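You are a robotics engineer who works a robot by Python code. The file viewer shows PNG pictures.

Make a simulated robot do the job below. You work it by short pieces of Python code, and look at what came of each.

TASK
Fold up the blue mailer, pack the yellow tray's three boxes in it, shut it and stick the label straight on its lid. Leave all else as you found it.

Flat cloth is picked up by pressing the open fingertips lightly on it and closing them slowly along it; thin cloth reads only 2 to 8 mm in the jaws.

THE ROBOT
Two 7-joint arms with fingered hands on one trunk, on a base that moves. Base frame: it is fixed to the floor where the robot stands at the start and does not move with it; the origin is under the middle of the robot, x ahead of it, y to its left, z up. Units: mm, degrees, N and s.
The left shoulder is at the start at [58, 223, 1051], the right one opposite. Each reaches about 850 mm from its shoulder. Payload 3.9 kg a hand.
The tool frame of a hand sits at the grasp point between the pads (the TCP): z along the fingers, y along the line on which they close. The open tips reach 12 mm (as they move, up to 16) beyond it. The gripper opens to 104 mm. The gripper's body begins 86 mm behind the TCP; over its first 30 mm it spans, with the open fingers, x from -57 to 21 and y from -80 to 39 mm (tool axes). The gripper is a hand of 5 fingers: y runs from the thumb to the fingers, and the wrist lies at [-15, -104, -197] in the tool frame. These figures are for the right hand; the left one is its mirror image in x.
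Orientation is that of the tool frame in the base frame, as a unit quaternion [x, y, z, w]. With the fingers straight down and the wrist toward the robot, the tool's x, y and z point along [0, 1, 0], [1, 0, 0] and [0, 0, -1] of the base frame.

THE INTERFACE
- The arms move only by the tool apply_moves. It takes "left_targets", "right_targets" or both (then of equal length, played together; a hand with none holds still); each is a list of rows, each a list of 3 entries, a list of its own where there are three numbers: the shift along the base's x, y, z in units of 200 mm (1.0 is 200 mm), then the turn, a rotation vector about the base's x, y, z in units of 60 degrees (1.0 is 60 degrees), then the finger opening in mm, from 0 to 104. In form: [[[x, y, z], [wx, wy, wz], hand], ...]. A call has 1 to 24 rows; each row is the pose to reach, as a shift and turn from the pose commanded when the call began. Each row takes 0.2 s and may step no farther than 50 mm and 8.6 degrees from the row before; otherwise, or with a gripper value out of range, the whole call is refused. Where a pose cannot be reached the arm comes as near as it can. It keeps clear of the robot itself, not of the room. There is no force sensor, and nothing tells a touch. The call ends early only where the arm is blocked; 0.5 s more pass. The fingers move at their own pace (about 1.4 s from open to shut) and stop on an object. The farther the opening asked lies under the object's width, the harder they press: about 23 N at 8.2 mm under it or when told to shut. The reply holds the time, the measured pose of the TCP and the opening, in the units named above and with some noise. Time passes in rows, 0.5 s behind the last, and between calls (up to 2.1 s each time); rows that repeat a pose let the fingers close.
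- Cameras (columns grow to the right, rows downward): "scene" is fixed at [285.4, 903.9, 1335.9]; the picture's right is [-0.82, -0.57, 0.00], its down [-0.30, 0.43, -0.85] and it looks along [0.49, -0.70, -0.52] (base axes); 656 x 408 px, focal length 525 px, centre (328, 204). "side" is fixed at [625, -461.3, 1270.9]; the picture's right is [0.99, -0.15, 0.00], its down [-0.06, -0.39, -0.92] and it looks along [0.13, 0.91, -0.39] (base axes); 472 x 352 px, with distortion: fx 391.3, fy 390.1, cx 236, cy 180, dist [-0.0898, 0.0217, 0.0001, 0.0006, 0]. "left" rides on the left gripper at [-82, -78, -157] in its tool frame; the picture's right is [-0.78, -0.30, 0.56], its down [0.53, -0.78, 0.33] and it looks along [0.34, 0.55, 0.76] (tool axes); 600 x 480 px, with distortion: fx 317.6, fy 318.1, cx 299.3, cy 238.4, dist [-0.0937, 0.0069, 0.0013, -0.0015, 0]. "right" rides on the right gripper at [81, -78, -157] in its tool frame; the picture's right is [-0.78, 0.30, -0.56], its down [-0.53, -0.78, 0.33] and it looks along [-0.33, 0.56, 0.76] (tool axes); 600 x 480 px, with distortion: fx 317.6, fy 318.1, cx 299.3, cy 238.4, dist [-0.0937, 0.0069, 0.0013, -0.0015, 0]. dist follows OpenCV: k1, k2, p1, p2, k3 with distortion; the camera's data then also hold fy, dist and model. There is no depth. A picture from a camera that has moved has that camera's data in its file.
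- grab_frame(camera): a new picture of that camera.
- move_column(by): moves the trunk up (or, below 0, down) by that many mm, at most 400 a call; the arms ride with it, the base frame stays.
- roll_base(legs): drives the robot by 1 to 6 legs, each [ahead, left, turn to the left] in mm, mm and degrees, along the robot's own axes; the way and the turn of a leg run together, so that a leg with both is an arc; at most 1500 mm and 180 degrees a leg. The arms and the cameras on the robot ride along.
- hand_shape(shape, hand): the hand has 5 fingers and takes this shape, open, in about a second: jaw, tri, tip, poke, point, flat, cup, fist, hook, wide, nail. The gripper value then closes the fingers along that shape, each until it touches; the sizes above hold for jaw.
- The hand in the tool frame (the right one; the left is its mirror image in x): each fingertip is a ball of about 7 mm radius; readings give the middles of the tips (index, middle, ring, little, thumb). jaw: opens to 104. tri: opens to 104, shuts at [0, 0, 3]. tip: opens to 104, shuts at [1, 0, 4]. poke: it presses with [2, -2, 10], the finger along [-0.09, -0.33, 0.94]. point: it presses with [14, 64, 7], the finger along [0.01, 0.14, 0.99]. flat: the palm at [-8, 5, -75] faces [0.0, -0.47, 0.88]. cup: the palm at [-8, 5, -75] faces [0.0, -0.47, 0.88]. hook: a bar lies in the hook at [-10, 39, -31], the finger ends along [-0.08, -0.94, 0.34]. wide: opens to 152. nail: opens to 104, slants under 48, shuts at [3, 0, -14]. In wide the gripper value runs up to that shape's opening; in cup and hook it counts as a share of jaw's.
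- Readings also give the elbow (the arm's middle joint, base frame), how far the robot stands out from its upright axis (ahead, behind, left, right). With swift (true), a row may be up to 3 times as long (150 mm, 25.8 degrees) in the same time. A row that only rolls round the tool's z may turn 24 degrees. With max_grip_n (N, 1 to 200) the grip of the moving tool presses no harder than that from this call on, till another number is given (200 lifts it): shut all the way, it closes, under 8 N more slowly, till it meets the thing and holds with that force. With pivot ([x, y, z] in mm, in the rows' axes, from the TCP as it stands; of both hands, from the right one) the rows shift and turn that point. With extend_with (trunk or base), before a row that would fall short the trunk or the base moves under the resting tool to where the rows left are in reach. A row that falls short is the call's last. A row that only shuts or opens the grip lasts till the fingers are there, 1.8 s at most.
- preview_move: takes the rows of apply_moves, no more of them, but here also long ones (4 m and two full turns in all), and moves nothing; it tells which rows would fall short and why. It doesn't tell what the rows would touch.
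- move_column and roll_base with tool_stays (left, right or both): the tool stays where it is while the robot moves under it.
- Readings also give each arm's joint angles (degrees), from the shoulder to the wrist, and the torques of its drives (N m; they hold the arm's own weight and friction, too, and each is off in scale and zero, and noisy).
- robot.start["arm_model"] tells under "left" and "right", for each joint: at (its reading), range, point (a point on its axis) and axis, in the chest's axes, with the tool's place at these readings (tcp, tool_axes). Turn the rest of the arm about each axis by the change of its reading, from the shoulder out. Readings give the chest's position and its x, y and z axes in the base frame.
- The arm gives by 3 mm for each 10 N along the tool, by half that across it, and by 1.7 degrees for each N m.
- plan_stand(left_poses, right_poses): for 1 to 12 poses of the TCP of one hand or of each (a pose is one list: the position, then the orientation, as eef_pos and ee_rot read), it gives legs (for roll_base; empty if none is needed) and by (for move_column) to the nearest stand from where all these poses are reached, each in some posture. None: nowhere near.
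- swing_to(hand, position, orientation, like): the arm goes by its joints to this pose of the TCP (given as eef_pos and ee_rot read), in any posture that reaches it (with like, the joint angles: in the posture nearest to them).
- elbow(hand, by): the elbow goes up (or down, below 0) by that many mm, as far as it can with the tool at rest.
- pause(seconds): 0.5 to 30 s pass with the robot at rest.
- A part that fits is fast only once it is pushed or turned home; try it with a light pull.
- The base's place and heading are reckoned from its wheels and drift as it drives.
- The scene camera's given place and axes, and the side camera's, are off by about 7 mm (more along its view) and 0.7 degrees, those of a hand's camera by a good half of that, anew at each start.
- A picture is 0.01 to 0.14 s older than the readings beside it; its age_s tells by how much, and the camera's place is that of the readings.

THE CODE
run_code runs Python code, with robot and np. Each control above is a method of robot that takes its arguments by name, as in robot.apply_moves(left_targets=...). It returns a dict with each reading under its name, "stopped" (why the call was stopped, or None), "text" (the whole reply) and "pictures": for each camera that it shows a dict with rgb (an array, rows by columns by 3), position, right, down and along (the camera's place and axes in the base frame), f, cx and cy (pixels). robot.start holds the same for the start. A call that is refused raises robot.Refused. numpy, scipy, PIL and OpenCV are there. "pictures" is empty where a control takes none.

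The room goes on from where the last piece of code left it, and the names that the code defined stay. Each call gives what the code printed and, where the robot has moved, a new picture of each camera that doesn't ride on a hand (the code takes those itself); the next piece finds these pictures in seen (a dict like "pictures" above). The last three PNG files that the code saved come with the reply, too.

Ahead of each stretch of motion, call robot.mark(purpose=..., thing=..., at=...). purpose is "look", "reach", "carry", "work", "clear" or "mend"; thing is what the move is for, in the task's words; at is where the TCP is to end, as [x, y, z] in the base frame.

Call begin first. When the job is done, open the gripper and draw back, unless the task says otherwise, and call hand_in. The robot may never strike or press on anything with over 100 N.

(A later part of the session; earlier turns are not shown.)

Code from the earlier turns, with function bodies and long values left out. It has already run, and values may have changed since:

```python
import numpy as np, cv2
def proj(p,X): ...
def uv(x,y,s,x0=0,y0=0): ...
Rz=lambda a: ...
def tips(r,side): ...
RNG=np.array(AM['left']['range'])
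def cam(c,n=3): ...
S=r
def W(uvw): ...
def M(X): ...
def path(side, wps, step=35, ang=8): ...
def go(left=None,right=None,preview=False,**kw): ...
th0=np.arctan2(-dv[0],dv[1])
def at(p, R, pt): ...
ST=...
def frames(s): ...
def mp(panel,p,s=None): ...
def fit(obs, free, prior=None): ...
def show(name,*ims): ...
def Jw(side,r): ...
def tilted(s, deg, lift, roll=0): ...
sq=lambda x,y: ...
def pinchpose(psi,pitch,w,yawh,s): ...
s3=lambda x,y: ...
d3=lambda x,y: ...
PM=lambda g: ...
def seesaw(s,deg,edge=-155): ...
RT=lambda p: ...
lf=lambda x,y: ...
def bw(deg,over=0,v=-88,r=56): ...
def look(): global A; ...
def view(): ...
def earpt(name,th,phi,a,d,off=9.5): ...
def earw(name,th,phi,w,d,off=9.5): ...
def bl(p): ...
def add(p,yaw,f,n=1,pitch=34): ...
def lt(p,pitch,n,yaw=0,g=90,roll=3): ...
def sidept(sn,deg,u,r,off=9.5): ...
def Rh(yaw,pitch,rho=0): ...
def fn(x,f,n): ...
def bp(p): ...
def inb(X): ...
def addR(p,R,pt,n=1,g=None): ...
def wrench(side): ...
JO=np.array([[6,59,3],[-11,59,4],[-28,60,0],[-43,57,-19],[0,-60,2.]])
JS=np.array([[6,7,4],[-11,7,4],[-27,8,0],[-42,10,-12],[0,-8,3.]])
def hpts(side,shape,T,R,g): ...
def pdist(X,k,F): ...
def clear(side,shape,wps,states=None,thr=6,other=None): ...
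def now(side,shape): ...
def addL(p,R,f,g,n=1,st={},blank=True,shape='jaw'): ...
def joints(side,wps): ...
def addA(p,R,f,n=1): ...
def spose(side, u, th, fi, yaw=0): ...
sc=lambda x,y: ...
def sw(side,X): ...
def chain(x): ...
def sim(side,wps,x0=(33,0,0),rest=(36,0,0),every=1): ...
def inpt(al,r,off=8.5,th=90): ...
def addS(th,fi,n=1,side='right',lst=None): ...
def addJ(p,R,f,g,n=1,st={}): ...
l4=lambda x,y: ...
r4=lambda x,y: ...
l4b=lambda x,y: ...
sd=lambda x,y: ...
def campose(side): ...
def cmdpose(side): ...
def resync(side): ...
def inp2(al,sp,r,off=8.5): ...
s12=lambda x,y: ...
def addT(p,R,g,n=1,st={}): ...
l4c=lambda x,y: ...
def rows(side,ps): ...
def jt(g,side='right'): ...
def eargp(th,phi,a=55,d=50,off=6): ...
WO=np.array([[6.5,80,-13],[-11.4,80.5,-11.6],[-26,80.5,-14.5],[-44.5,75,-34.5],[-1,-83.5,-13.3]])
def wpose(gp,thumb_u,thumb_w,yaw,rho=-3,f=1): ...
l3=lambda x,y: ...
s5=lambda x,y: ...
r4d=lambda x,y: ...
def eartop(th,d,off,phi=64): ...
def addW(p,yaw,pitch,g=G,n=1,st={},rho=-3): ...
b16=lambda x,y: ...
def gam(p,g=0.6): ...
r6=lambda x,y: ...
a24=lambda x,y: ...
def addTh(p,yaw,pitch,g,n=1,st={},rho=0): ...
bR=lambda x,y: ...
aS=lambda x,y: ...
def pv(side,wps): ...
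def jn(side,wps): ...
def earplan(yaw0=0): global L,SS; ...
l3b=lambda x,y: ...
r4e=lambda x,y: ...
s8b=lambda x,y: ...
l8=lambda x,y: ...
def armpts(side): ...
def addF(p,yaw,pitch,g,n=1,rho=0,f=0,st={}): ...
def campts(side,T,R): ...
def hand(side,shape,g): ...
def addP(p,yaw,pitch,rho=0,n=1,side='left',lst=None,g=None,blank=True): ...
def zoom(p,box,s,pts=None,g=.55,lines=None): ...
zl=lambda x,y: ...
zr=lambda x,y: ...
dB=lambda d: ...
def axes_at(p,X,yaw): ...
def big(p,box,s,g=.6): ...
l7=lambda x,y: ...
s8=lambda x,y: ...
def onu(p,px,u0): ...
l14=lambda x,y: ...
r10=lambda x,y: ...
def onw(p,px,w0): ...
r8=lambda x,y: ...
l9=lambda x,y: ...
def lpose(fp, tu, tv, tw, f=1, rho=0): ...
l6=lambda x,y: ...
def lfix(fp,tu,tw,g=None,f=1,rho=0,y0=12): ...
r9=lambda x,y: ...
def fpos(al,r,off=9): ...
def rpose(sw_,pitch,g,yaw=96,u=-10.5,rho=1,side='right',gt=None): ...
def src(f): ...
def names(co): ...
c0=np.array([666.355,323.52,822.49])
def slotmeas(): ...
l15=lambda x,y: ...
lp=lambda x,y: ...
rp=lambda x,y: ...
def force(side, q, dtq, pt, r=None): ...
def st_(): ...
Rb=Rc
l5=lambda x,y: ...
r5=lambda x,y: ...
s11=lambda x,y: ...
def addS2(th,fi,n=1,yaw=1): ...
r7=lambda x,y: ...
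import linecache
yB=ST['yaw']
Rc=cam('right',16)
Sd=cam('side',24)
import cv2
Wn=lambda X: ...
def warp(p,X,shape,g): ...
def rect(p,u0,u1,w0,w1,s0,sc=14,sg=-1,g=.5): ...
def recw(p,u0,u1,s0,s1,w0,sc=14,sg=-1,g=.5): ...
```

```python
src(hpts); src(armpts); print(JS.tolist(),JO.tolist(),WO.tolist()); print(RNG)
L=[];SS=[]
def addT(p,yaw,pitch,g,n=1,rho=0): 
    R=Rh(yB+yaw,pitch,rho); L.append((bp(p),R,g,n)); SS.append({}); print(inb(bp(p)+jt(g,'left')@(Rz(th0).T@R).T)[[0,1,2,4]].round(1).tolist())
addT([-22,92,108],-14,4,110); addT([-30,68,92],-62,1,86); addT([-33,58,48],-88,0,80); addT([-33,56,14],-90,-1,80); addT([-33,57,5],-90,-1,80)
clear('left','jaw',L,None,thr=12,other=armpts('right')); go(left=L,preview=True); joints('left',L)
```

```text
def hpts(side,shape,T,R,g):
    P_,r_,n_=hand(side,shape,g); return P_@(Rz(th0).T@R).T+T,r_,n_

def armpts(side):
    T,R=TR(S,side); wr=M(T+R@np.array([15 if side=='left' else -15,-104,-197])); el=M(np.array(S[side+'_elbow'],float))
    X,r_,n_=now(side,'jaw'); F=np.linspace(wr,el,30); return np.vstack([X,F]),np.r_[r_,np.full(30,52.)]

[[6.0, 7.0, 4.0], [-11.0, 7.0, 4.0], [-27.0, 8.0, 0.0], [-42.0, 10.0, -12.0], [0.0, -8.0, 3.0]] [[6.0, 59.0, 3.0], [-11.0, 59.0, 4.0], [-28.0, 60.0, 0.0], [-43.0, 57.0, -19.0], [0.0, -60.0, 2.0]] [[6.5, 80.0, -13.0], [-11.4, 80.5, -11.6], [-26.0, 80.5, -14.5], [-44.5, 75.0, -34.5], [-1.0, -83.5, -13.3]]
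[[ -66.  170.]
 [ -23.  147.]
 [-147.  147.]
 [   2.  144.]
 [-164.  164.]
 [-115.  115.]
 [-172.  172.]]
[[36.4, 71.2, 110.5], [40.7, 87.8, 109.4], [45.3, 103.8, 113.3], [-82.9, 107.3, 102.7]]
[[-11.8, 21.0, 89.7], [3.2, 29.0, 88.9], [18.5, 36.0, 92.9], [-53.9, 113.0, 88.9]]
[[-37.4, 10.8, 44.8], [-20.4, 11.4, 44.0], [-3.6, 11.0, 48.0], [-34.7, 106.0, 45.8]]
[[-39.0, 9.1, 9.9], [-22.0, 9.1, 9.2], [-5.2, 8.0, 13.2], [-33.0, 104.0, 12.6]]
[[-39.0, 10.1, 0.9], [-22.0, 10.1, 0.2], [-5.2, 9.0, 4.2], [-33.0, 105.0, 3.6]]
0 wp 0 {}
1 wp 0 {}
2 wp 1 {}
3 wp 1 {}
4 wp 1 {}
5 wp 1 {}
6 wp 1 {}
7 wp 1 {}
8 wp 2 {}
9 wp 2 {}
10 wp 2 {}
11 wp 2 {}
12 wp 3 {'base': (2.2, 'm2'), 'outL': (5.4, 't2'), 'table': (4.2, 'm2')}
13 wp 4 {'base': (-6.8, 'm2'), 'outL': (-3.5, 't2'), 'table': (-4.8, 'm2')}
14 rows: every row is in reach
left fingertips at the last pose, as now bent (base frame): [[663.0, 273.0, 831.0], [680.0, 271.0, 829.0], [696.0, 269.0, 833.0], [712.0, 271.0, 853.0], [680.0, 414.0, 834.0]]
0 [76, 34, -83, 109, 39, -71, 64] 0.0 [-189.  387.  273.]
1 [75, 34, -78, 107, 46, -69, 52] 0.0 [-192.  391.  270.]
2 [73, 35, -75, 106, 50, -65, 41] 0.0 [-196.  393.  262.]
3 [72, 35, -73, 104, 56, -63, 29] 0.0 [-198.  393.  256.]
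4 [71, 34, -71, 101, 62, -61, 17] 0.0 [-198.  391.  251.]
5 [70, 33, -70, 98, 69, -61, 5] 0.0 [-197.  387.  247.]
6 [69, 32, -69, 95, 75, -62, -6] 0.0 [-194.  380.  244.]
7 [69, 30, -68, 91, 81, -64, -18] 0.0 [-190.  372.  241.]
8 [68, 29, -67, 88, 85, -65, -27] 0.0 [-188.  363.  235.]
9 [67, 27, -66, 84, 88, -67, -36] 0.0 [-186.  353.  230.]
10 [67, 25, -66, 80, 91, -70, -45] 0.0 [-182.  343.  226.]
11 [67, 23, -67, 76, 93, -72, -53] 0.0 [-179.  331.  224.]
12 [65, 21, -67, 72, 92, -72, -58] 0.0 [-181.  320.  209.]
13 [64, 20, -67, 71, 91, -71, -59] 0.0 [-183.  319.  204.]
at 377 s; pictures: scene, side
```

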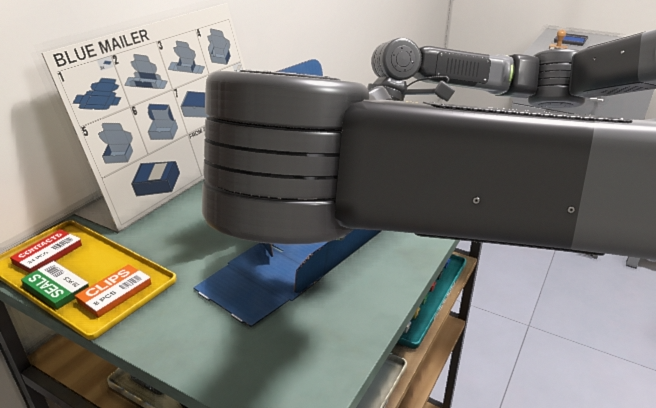

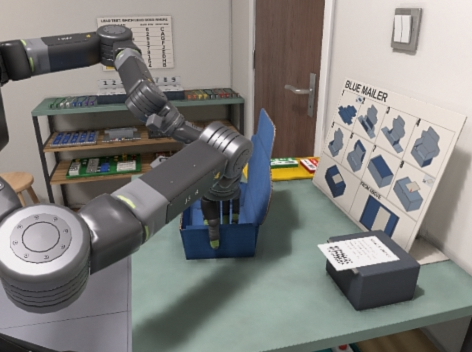

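```python
L=[];SS=[]
addT([-22,92,108],-14,4,110); addT([-30,66,92],-62,1,84); addT([-33,54,48],-88,0,72); addT([-33,51,14],-90,0,72); addT([-33,53,4],-90,0,72)
nL=len(path('left',L)); print(nL)
U=-9; Rr=[(None,None,None,nL)]
addS2((-11,43),(34,38),1,yaw=4); addS2((-11,54),(46,50),1,yaw=3)
Rr+=[rpose([44,68],-5,54,yaw=91,u=-6,rho=1)+(1,),rpose([24,88],-11,82,yaw=90,u=-4,rho=0)+(2,),rpose([4,94],-15,104,yaw=90,u=-4,rho=0)+(1,)]
go(left=L,right=Rr,preview=True); joints('right',Rr[1:])
Xl,rl,_=hpts('left','jaw',*L[-1][:3])
clear('right','jaw',Rr[1:],[dict(inR=a_-50) for a_ in (150,131,131,131,131)],thr=14,other=(Xl,rl))
```

```text
[[36.4, 71.2, 110.5], [40.7, 87.8, 109.4], [45.3, 103.8, 113.3], [-82.9, 107.3, 102.7]]
[[-12.3, 19.9, 89.7], [2.7, 27.8, 88.9], [18.0, 34.9, 92.9], [-53.5, 110.1, 88.9]]
[[-37.5, 10.8, 44.7], [-20.5, 11.4, 44.0], [-3.8, 11.0, 48.0], [-34.5, 98.0, 45.7]]
[[-39.0, 8.0, 10.7], [-22.0, 8.0, 10.0], [-5.3, 7.0, 14.0], [-33.0, 95.0, 11.7]]
[[-39.0, 10.0, 0.7], [-22.0, 10.0, 0.0], [-5.3, 9.0, 4.0], [-33.0, 97.0, 1.7]]
14
30.3 [[33.5, 39.3], [34.7, 39.0], [37.1, 42.9], [-11.0, 44.0]]
42.1 [[45.6, 51.4], [46.5, 51.0], [48.6, 54.9], [-11.0, 55.0]]
g 54 f [44 68] tips [[43.9, 69.4], [44.1, 68.6], [45.8, 72.2], [-24.7, 76.3]]
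g 82 f [24 88] tips [[24.1, 89.4], [23.9, 88.6], [25.7, 92.3], [-71.0, 108.9]]
g 104 f [ 4 94] tips [[4.1, 95.5], [3.9, 94.5], [5.9, 98.1], [-110.6, 127.2]]
20 rows: every row is in reach
left fingertips at the last pose, as now bent (base frame): [[663.0, 269.0, 832.0], [679.0, 267.0, 830.0], [695.0, 265.0, 834.0], [712.0, 268.0, 853.0], [680.0, 410.0, 832.0]]
right fingertips at the last pose, as now bent (base frame): [[680.0, 143.0, 926.0], [697.0, 140.0, 927.0], [713.0, 139.0, 931.0], [728.0, 139.0, 943.0], [683.0, 109.0, 936.0]]
0 [65, 38, -65, 86, 90, -71, -45] 0.0 [-221. -413.  229.]
1 [65, 39, -65, 87, 92, -70, -44] 0.0 [-221. -415.  233.]
2 [70, 40, -68, 87, 93, -72, -40] 0.0 [-216. -418.  252.]
3 [73, 41, -70, 89, 94, -73, -38] 0.0 [-216. -427.  269.]
4 [77, 43, -73, 90, 94, -75, -37] 0.0 [-217. -434.  286.]
5 [81, 46, -77, 91, 95, -78, -38] 0.0 [-223. -445.  305.]
0 wp 0 {'earRF': (4.0, 't2'), 'outR': (1.5, 't2'), 'spR': (4.4, 't2'), 'inR': (-6.8, 'm2')}
1 wp 1 {'earRF': (4.1, 't2'), 'outR': (1.5, 't2'), 'spR': (3.1, 't2'), 'inR': (-6.5, 'r2')}
2 wp 2 {'earRF': (9.9, 't2'), 'outR': (6.1, 't2'), 'spR': (6.9, 't2'), 'inR': (4.2, 'i2')}
3 wp 3 {'inR': (12.5, 'm2')}
4 wp 3 {'inR': (13.5, 'm2')}
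5 wp 4 {'spR': (10.4, 'm2'), 'inR': (10.0, 'm2')}
at 377 s; pictures: scene, side
```

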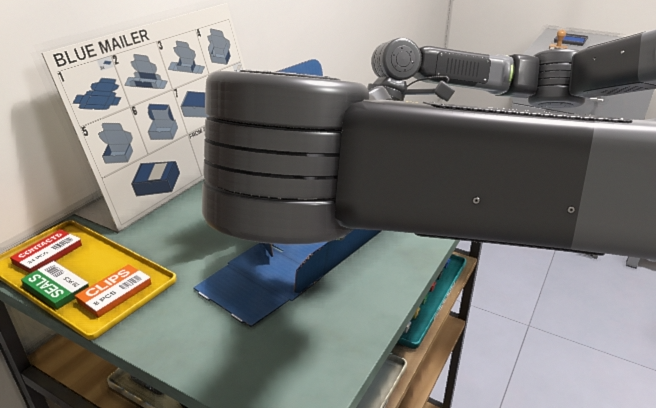

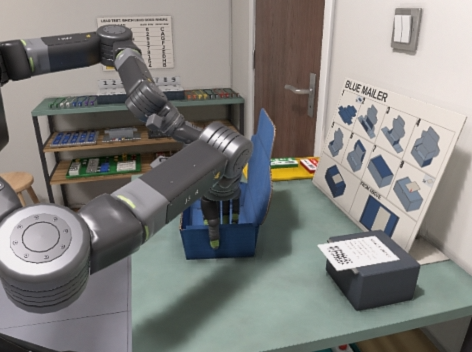

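```python
robot.mark(purpose='mend',thing='blue mailer: hold its floor while the right hand moves onto the wall top',at=W(L[-1][0]).tolist())
r=go(left=L); print(inb(M(tips(S,'left'))).round(1).tolist())
Pq0=cam('left',10)
Rr=Rr[1:]; Rr[-1]=Rr[-1][:3]+(2,)
robot.mark(purpose='reach',thing='blue mailer: top of the right side wall',at=W(Rr[-1][0]).tolist())
r=go(right=Rr); print(sw('right',M(tips(S,'right'))).round(1).tolist(),inb(M(tips(S,'right')))[:,0])
tq_r0=np.array(S['right_joint torques']); ft0=np.array(S['right_fingertips'])
look(); Pq1=cam('left',10); Rq1=cam('right',10)
show('c.png',big(Pq0,(180,0,400,240),4,.5),big(Pq1,(180,0,400,240),4,.5))
```

```text
left tcp [ 8.56 12.7  11.51] err [-1.47 -2.28  7.51] 0.1deg g 67.8 q [  83.   22. -100.   72.  120.  -53.  -64.] tq [13.04, 1.99, 0.85, -1.65, -0.98, -0.02, -0.4]
   tips [[-5.0, -28.4, 7.9], [13.0, -30.6, 8.7], [28.5, -35.8, 11.6], [42.0, -38.8, 24.4], [13.5, 50.7, 8.3]]
right tcp [   3.8  -141.66   38.71] err [-1.69 -1.04 -0.59] 0.2deg g 17.8 q [ 58.  36. -55.  87.  82. -79. -44.] tq [15.39, 3.57, 5.23, 3.81, 0.44, 0.31, 0.05]
   tips [[-0.3, -123.9, 32.5], [16.4, -126.4, 32.3], [32.2, -128.6, 36.4], [46.5, -130.3, 48.5], [2.9, -159.6, 37.0]]
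  >> left joints allow a turn about the tool's z of: [70.0, -30.0]
[[-40.7, 7.7, 7.9], [-22.6, 8.5, 8.7], [-6.4, 6.0, 11.6], [7.3, 5.2, 24.4], [-35.4, 88.8, 8.3]]
left tcp [10.31 14.45 13.01] err [ 0.29 -0.52  9.01] 0.5deg g 69.9 q [  83.   22. -100.   72.  120.  -53.  -64.] tq [12.97, -0.4, 1.47, -0.23, -0.49, 0.21, -0.26]
   tips [[-2.0, -25.0, 9.0], [14.4, -29.8, 10.7], [30.3, -34.0, 13.4], [43.7, -37.0, 26.3], [17.7, 58.9, 9.2]]
right tcp [   0.16 -199.46  113.41] err [-1.2  -0.87  0.76] 0.2deg g 101.2 q [ 67.  41. -55.  91.  85. -90. -38.] tq [15.74, 3.21, 6.36, 3.81, 0.25, 0.54, 0.14]
   tips [[2.5, -144.5, 95.3], [20.0, -145.5, 93.8], [36.1, -146.8, 99.0], [51.2, -149.9, 115.7], [-9.5, -256.3, 127.1]]
  >> right joints allow a turn about the tool's z of: [200.0, -130.0]
[[1.4, 96.3], [3.3, 94.8], [4.7, 100.0], [4.2, 116.7], [-110.8, 128.1]] [-14.22   3.17  19.28  34.71  -7.75]
at 383 s; pictures: scene, side, a.png, b.png, c.png
```

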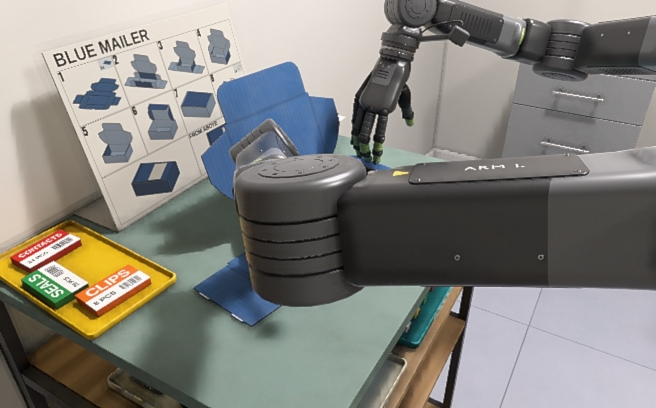

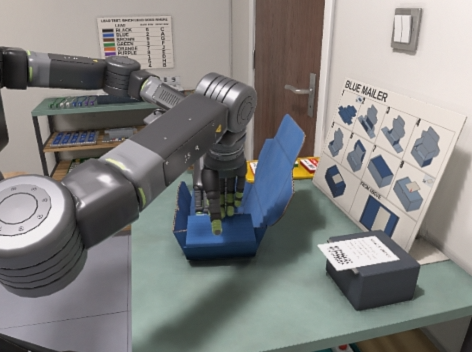

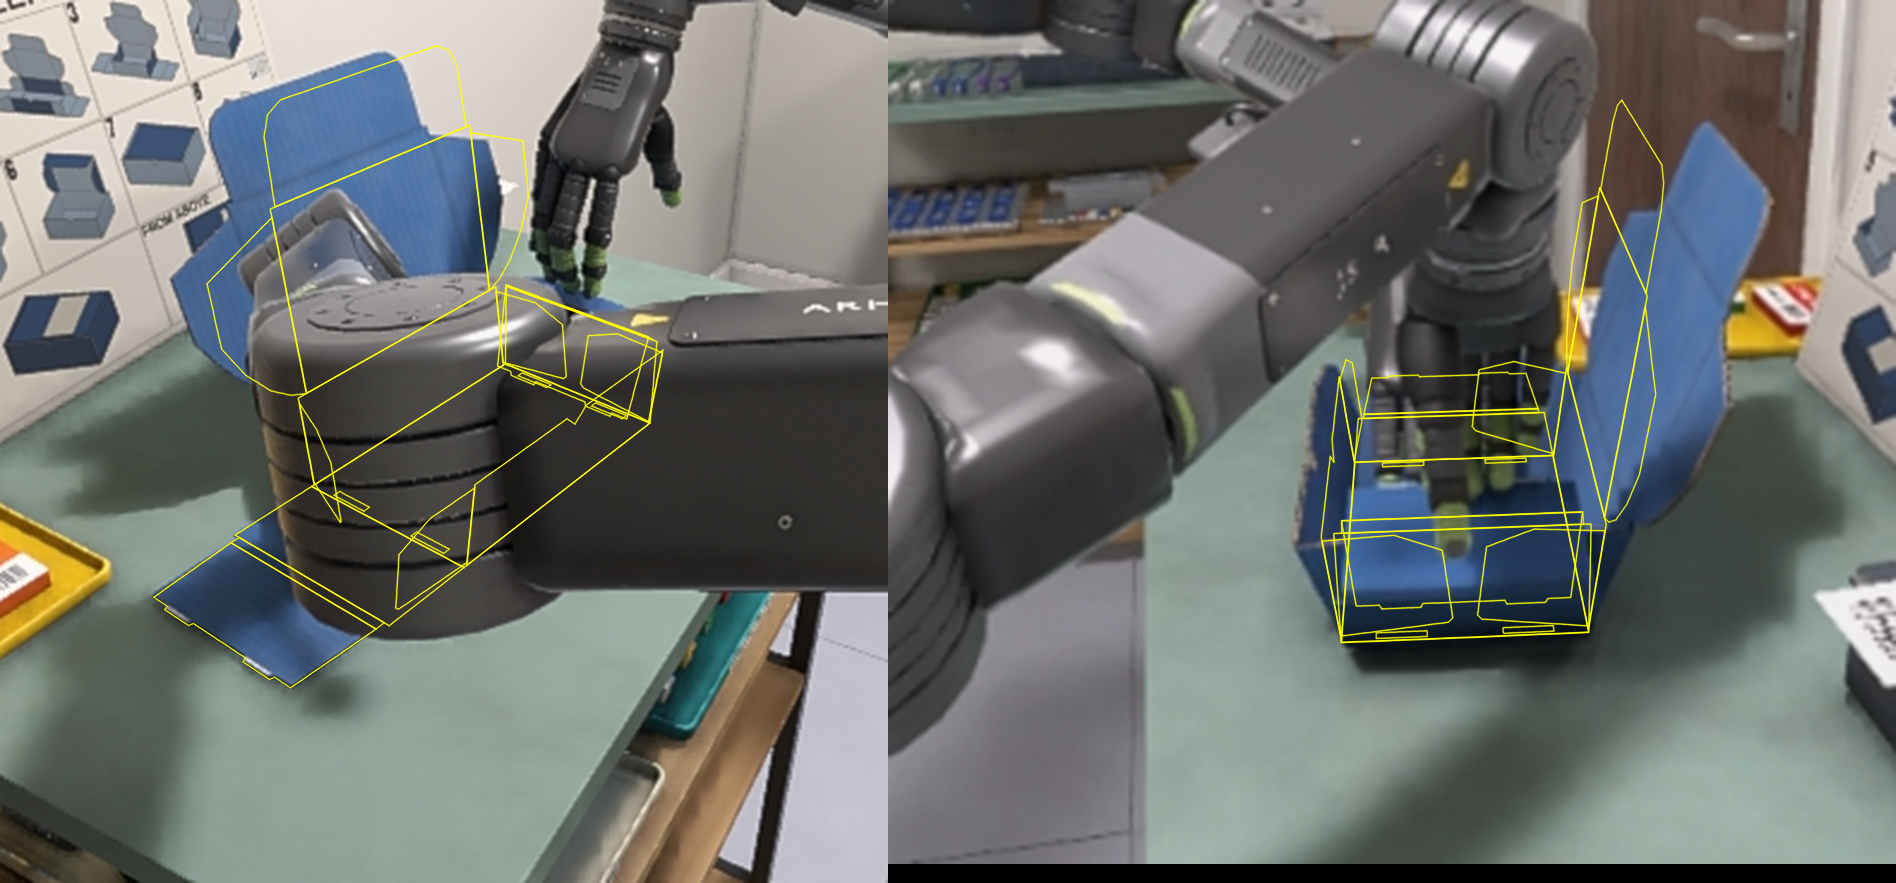

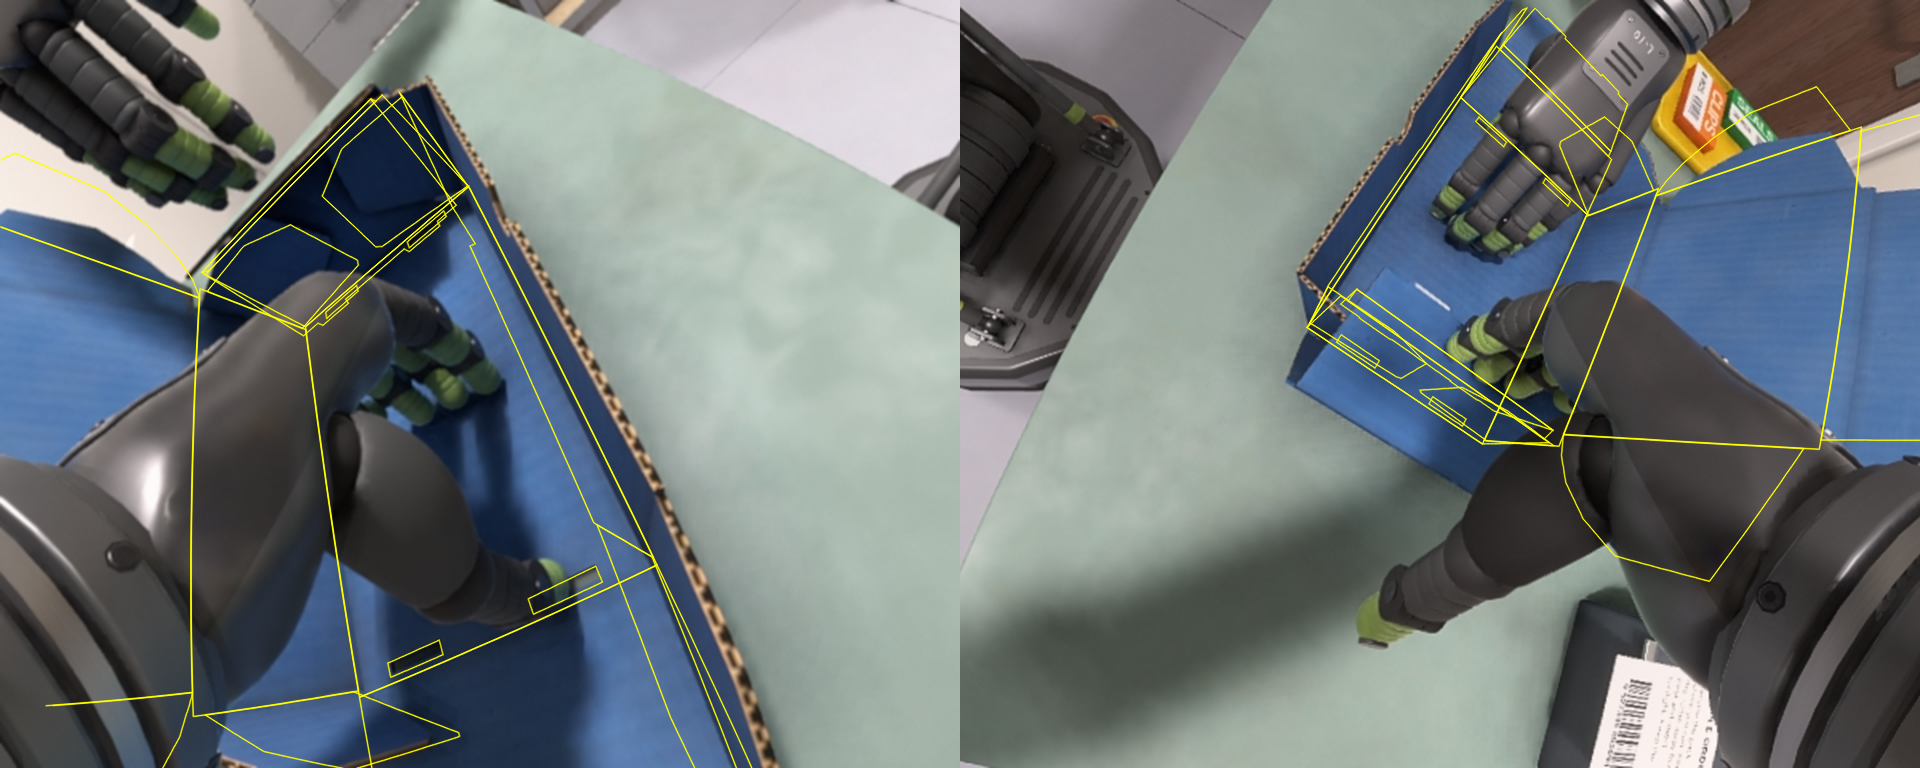

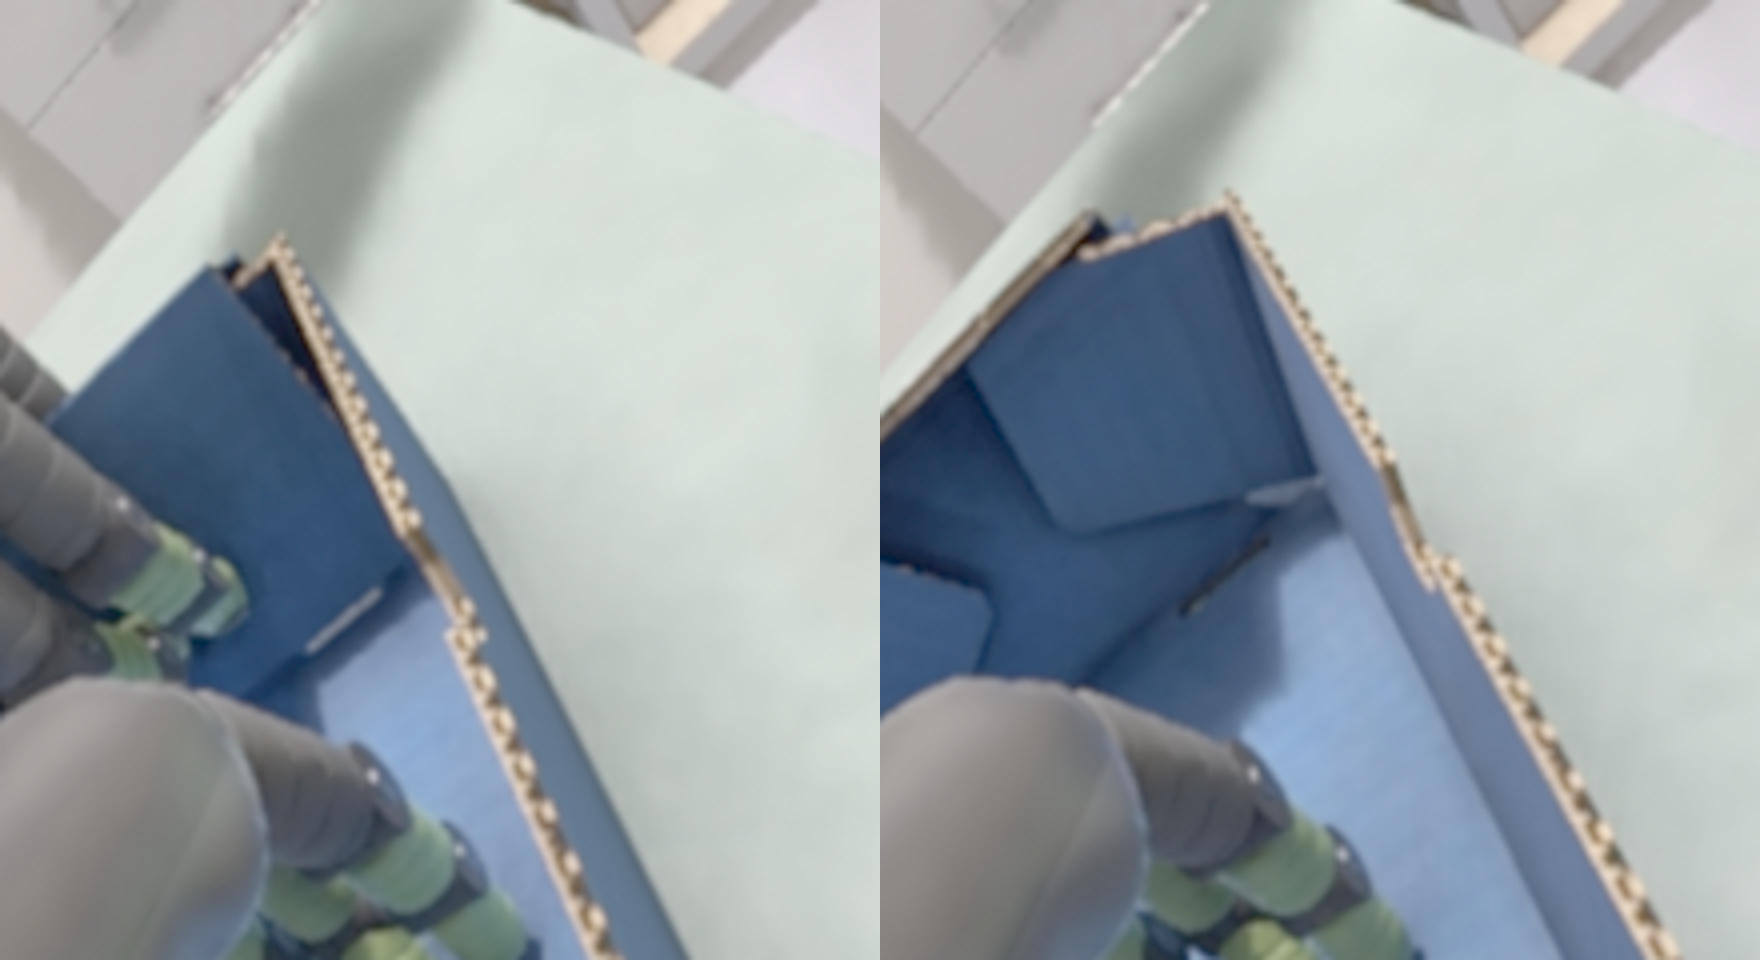

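```python
show('c.png',big(Rq1,(190,150,340,320),6,.5),big(cam('side',12),(165,185,290,270),8,.5))
```

```text
at 383 s; pictures: c.png
```

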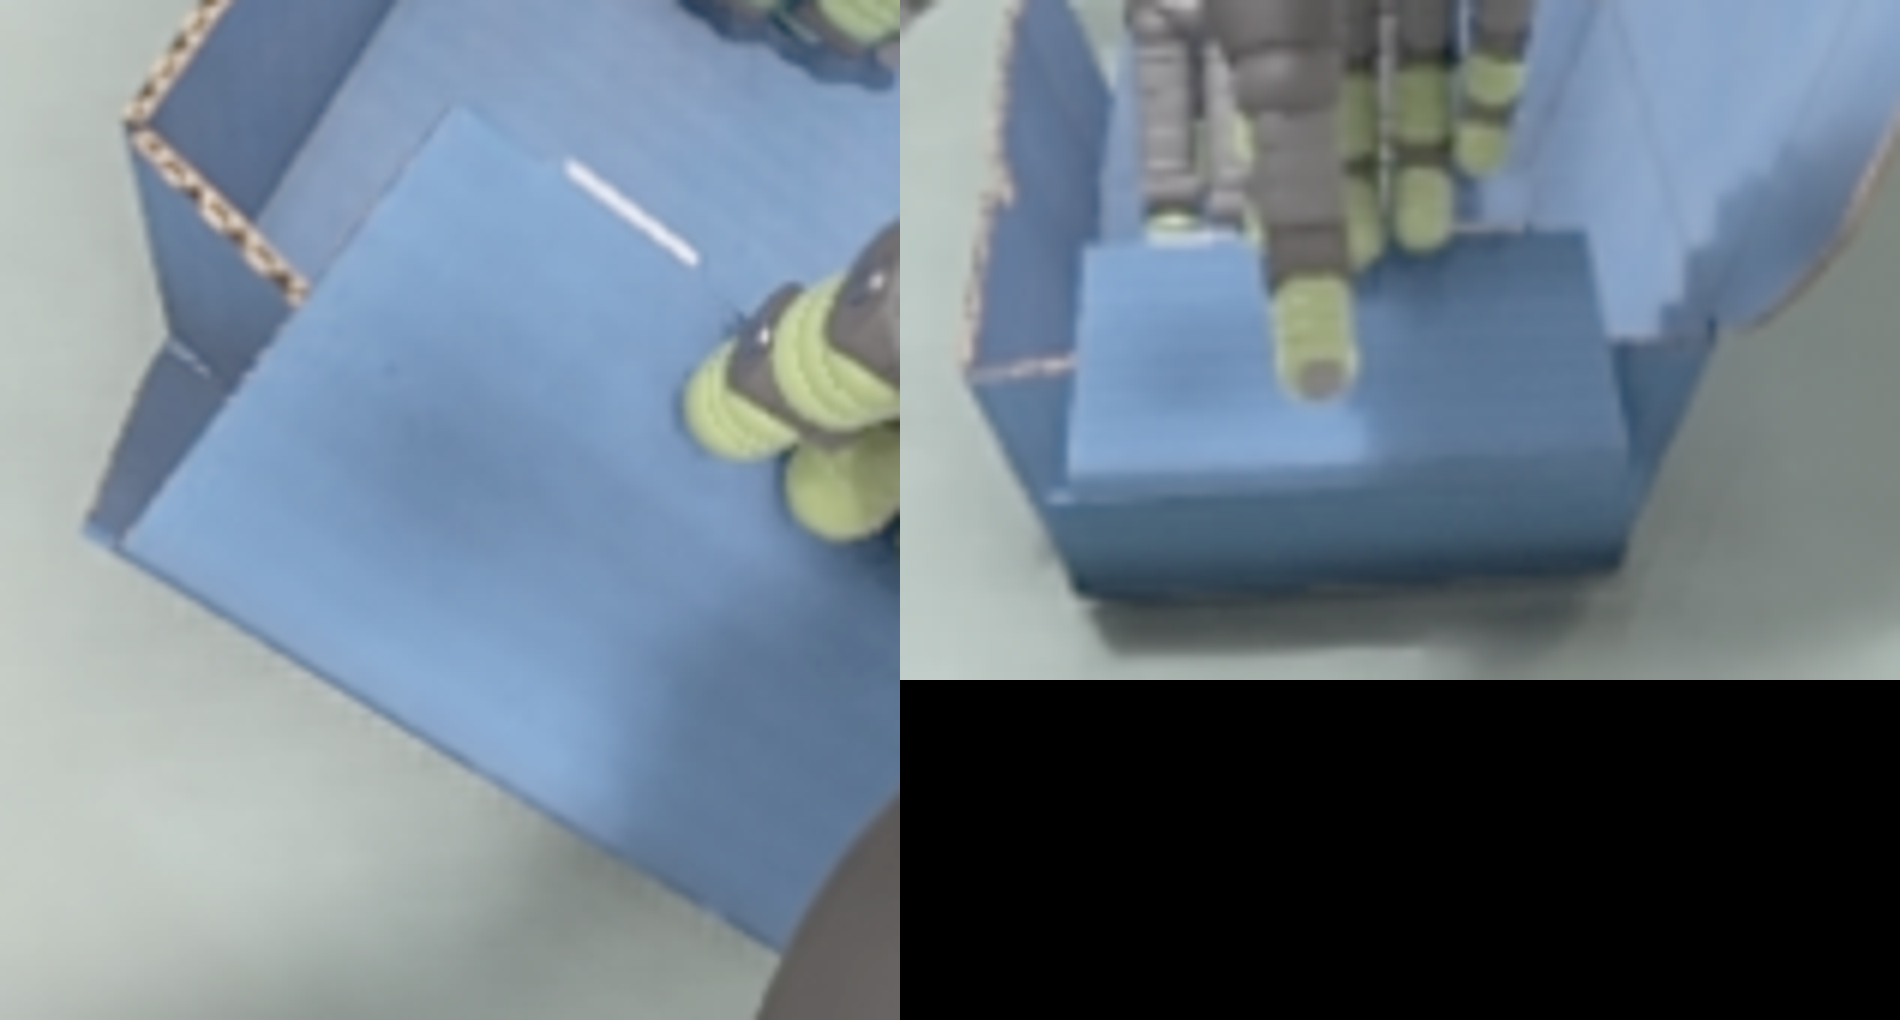

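```python
Sd=cam('side',12); r6=lambda x,y:np.array(uv(x,y,6,190,150)); s8=lambda x,y:np.array(uv(x-900,y,8,165,185)); l4=lambda x,y:np.array(uv(x-880,y,4,180,0))
ST.update(outR=60,spR=35,inR=80,front=70,back=70,earRF=80,earRB=80)
obs=[(Rq1,r6(85,527),'outR',(-68,-176,-1)),(Rq1,r6(120,548),'inR',(-64,-183,-1.5)),(Rq1,r6(460,103),'inR',(-60,-248,-1.5)),(Rq1,r6(570,160),'inR',(-46,-251,-1.5)),(Rq1,r6(699,258),'inR',(-24,-251,-1.5)),
(Rq1,r6(135,118),'front',(-134,-104.5,-1)),(Rq1,r6(170,342),'base',(-68,-106,-1)),
(Sd,s8(1050,500),'outR',(-68,-176,-1)),(Sd,s8(1070,470),'inR',(-64,-183,-1.5)),(Sd,s8(1085,245),'inR',(-60,-248,-1.5)),(Sd,s8(1587,230),'inR',(60,-248,-1.5)),(Sd,s8(1625,447),'inR',(64,-183,-1.5)),(Sd,s8(1078,600),'base',(-68,-107,-2)),(Sd,s8(1622,572),'base',(68,-107,-2)),(Sd,s8(970,372),'front',(-134,-104.5,-1)),(Sd,s8(1717,318),'back',(135.5,-104.5,-1)),
(Pq1,l4(1127,218),'outR',(-68,-176,-1)),(Pq1,l4(1228,200),'front',(-134,-104.5,-1)),(Pq1,l4(1268,541),'base',(-49,-102,0)),(Pq1,l4(1182,612),'base',(-21,-102,0)),(Pq1,l4(1075,535),'earRF',(-72,-166,0)),(Pq1,l4(968,372),'earRF',(-116.5,-166.7,0)),(Pq1,l4(990,598),'earRB',(116.5,-166.7,0))]
fit(obs,['u','v','yaw','front','back','outR','spR','inR','earRF','earRB']); yB=ST['yaw']; view()
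print([sw('right',mp(a,b)).round(1).tolist() for a,b in (('outR',(0,-176)),('inR',(0,-183)),('inR',(0,-251)))]); print(sw('right',M(tips(S,'right'))).round(1).tolist())
```

```text
{'u': 33.8, 'v': -42.0, 'yaw': -8.8, 'front': 71.7, 'back': 98.0, 'outR': 51.7, 'spR': 28.7, 'inR': 78.6, 'earRF': 74.1, 'earRB': 98.3} res [[0.0, 0.3], [0.7, -0.6], [-0.4, 1.1], [-0.7, -0.4], [1.1, 0.5], [1.1, -1.0], [-0.3, -2.3], [0.3, 0.2], [-0.3, -0.0], [0.2, 0.5], [-0.2, -0.2], [1.0, -0.4], [-0.8, -0.8], [-0.2, -0.6], [-0.6, -0.5], [-16.0, 0.8], [-0.5, -1.9], [-0.9, -2.5], [0.1, -1.1], [-1.2, 0.7], [-1.3, -0.3], [-0.6, 0.0], [-0.8, 0.0]]
[[[-42.8, 55.1]], [[-44.0, 62.0]], [[19.5, 86.4]]]
[[0.8, 96.3], [2.6, 94.8], [3.7, 100.0], [3.0, 116.7], [-111.4, 128.1]]
at 383 s; pictures: a.png, b.png
```

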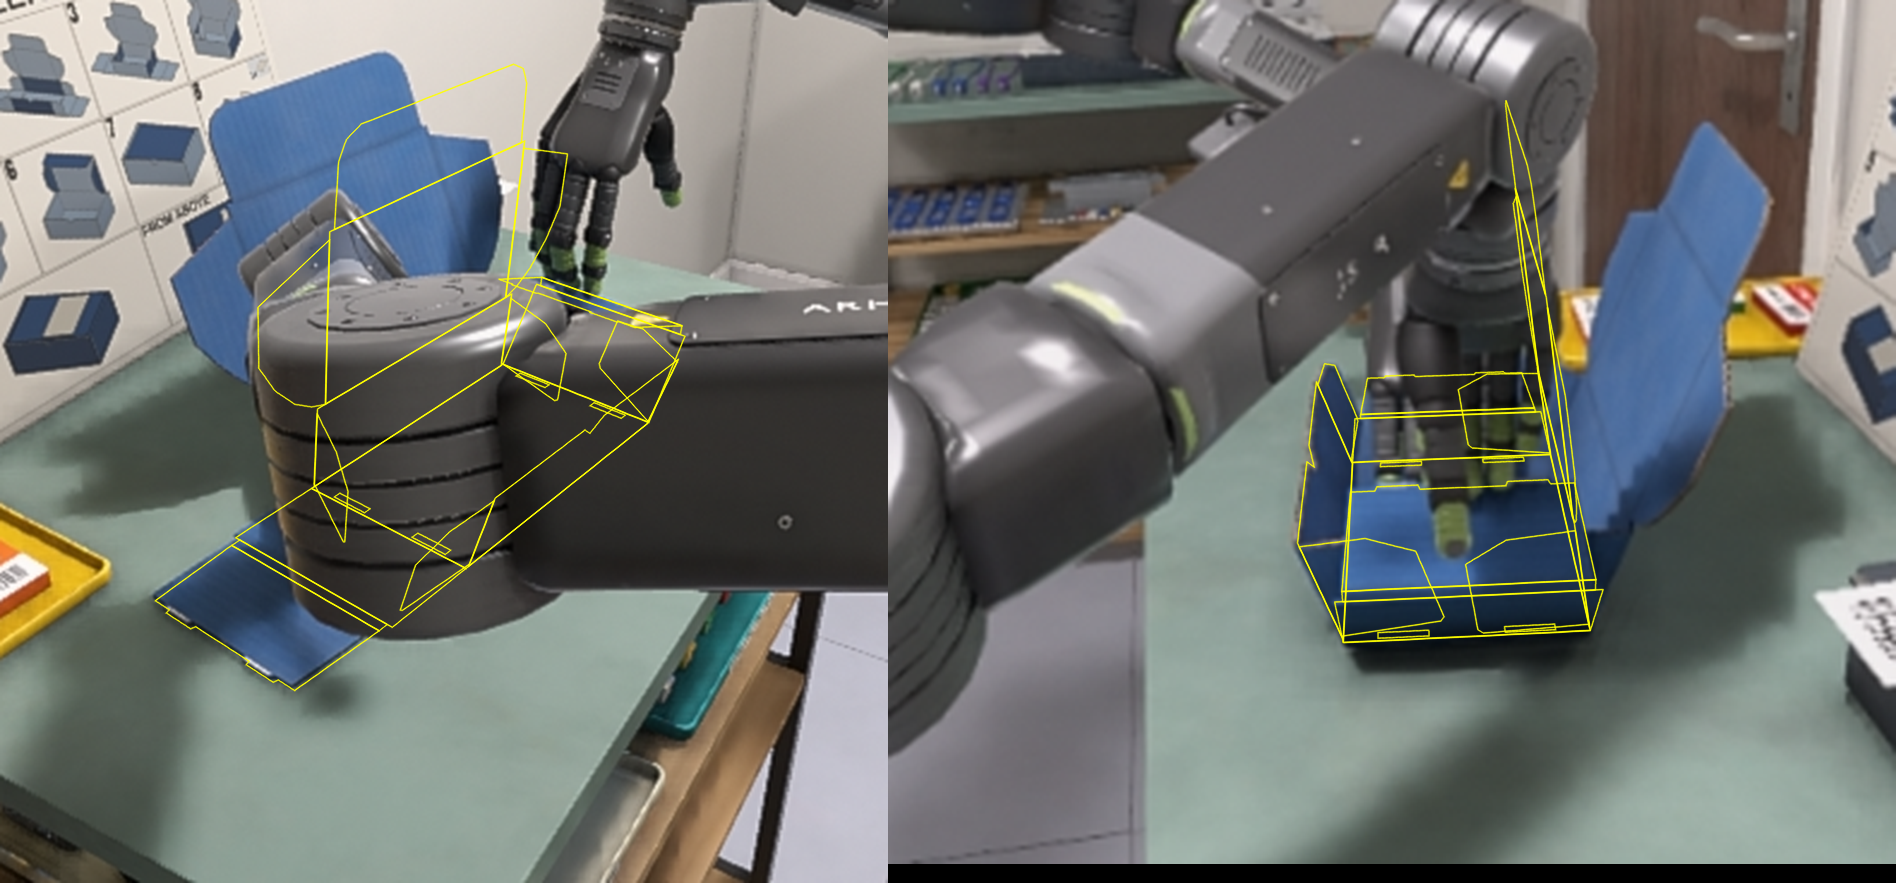

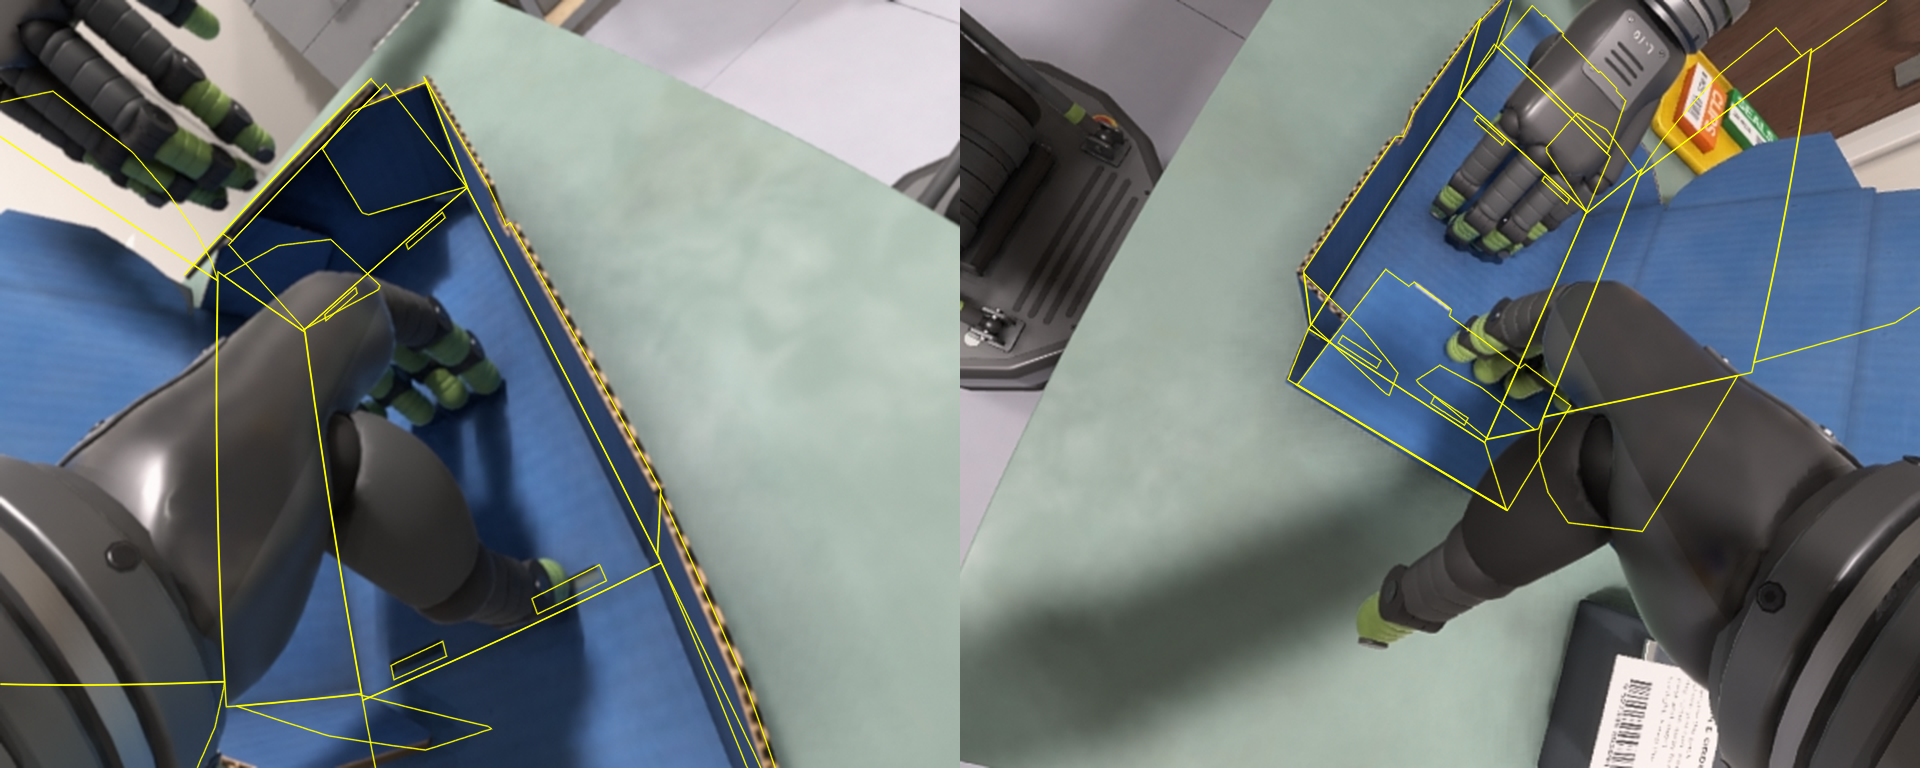

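```python
Sc=cam('scene',6); ST.update(back=70,earRB=78)
obs=[(Sd,s8(1717,318),'back',(135.5,-104.5,-1)),(Sd,aS(1731,388),'dustR',(236,-155.3,-1)),(Sd,aS(1768,205),'tuck',(326,-76,-1)),(Sd,aS(1703,122),'tuck',(326,76,-1)),(Sc,a24(172,278),'dustL',(236,155.3,0)),(Sc,a24(490,141),'dustR',(236,-155.3,0)),(Rq1,bR(1655,202),'back',(135.5,97,0)),(Rq1,bR(1858,188),'lid',(264,97,0))]
fit(obs,['back','lid'])
print(ft0)
def ridge(s_,w_,pitch=-15,yaw=None,rho=None,u=2,ft=None,side='right'):
    ft=ft0 if ft is None else ft; sg=1 if side=='right' else -1
    R=Rh(yB+sg*(YW if yaw is None else yaw),pitch,sg*(RO if rho is None else rho)); T=at(bp([u,-sg*(107-s_),w_]),R,ft[:3].mean(0)*[1,1,0]+[0,0,ft[1,2]])
    return T,R,104
for YW,RO in((90,0),(94,0),(86,0),(94,3),(94,-3)):
    T,R,g=ridge(0,80); print(YW,RO,sw('right',T+ft0@(Rz(th0).T@R).T)[:3].round(1).tolist())
```

```text
{'back': 75.0, 'lid': -8.2} res [[-2.2, 1.0], [-0.7, 5.3], [1.0, -3.6], [1.9, -0.3], [-0.2, 1.9], [-2.3, 0.3], [3.5, -0.3], [9.3, -4.0]]
[[  6.5  57.4   3.3]
 [-10.9  59.6   4.2]
 [-27.   59.5  -1.1]
 [-42.4  54.6 -17.2]
 [  0.4 -59.2   1.8]]
90 0 [[-1.2, 82.2], [0.7, 80.8], [2.0, 85.9]]
94 0 [[-2.3, 82.2], [0.8, 80.8], [3.2, 85.9]]
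86 0 [[0.0, 82.2], [0.7, 80.8], [0.9, 85.9]]
94 3 [[-2.3, 83.1], [0.8, 80.8], [3.2, 85.1]]
94 -3 [[-2.3, 81.4], [0.8, 80.8], [3.1, 86.8]]
at 383 s; pictures: none, as the robot has not moved
```

```python
ST.update(back=72,lid=-4); YW,RO=86.5,2.5
Rr=[ridge(-30,88)+(1,),ridge(-44,76)+(1,),ridge(-45,64)+(2,),ridge(-29,70)+(2,),ridge(-12,74.5)+(2,),ridge(4,75)+(2,)]
robot.mark(purpose='mend',thing='blue mailer: draw the right side wall upright by its ridge',at=W(Rr[-1][0]).tolist())
r=go(right=Rr)
def stR():
    print('R tips',sw('right',M(tips(S,'right')))[:3].round(1).tolist(),'bend',(np.array(S['right_fingertips'])-ft0)[:3].round(1).tolist())
    print('right F',[np.round(Rz(-np.radians(yB))@f_,1) if i==0 else f_ for i,f_ in enumerate(force('right',S['right_joint angles'],np.array(S['right_joint torques'])-tq_r0,[-8,59,10]))])
stR(); Rq=cam('right',8); Pq=cam('left',8)
show('c.png',big(Rq,(190,150,340,300),6,.5),big(Pq,(100,30,330,240),4,.5))
```

```text
left tcp [10.07 13.97 13.11] err [ 0.05 -1.    9.11] 0.5deg g 71.9 q [  83.   22. -100.   72.  120.  -53.  -64.] tq [12.14, 0.4, 1.83, 0.08, -0.29, 0.04, -0.32]
   tips [[-1.7, -26.4, 9.3], [14.1, -30.3, 10.9], [30.1, -34.5, 13.6], [43.4, -37.4, 26.6], [17.5, 58.4, 9.4]]
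right tcp [  -0.61 -196.78   99.81] err [ 0.54 -0.29  5.09] 0.8deg g 101.1 q [ 65.  41. -54.  89.  84. -89. -36.] tq [12.38, 2.57, 3.83, 2.95, 0.07, 0.46, 0.21]
   tips [[3.9, -141.7, 82.7], [22.5, -140.2, 80.8], [37.4, -145.7, 85.1], [52.9, -149.8, 101.3], [-12.6, -253.3, 112.7]]
  >> right joints allow a turn about the tool's z of: [210.0, -130.0]
R tips [[3.9, 83.7], [8.2, 81.8], [5.0, 86.1]] bend [[0.0, 0.0, 0.0], [-0.6, 3.3, -1.1], [0.0, 0.0, 0.0]]
right F [array([-0.3, -2. ,  7.3]), array([-0. ,  0.1, -0. , -0.3,  0.1,  0.1,  0.1])]
at 386 s; pictures: scene, side, c.png
```

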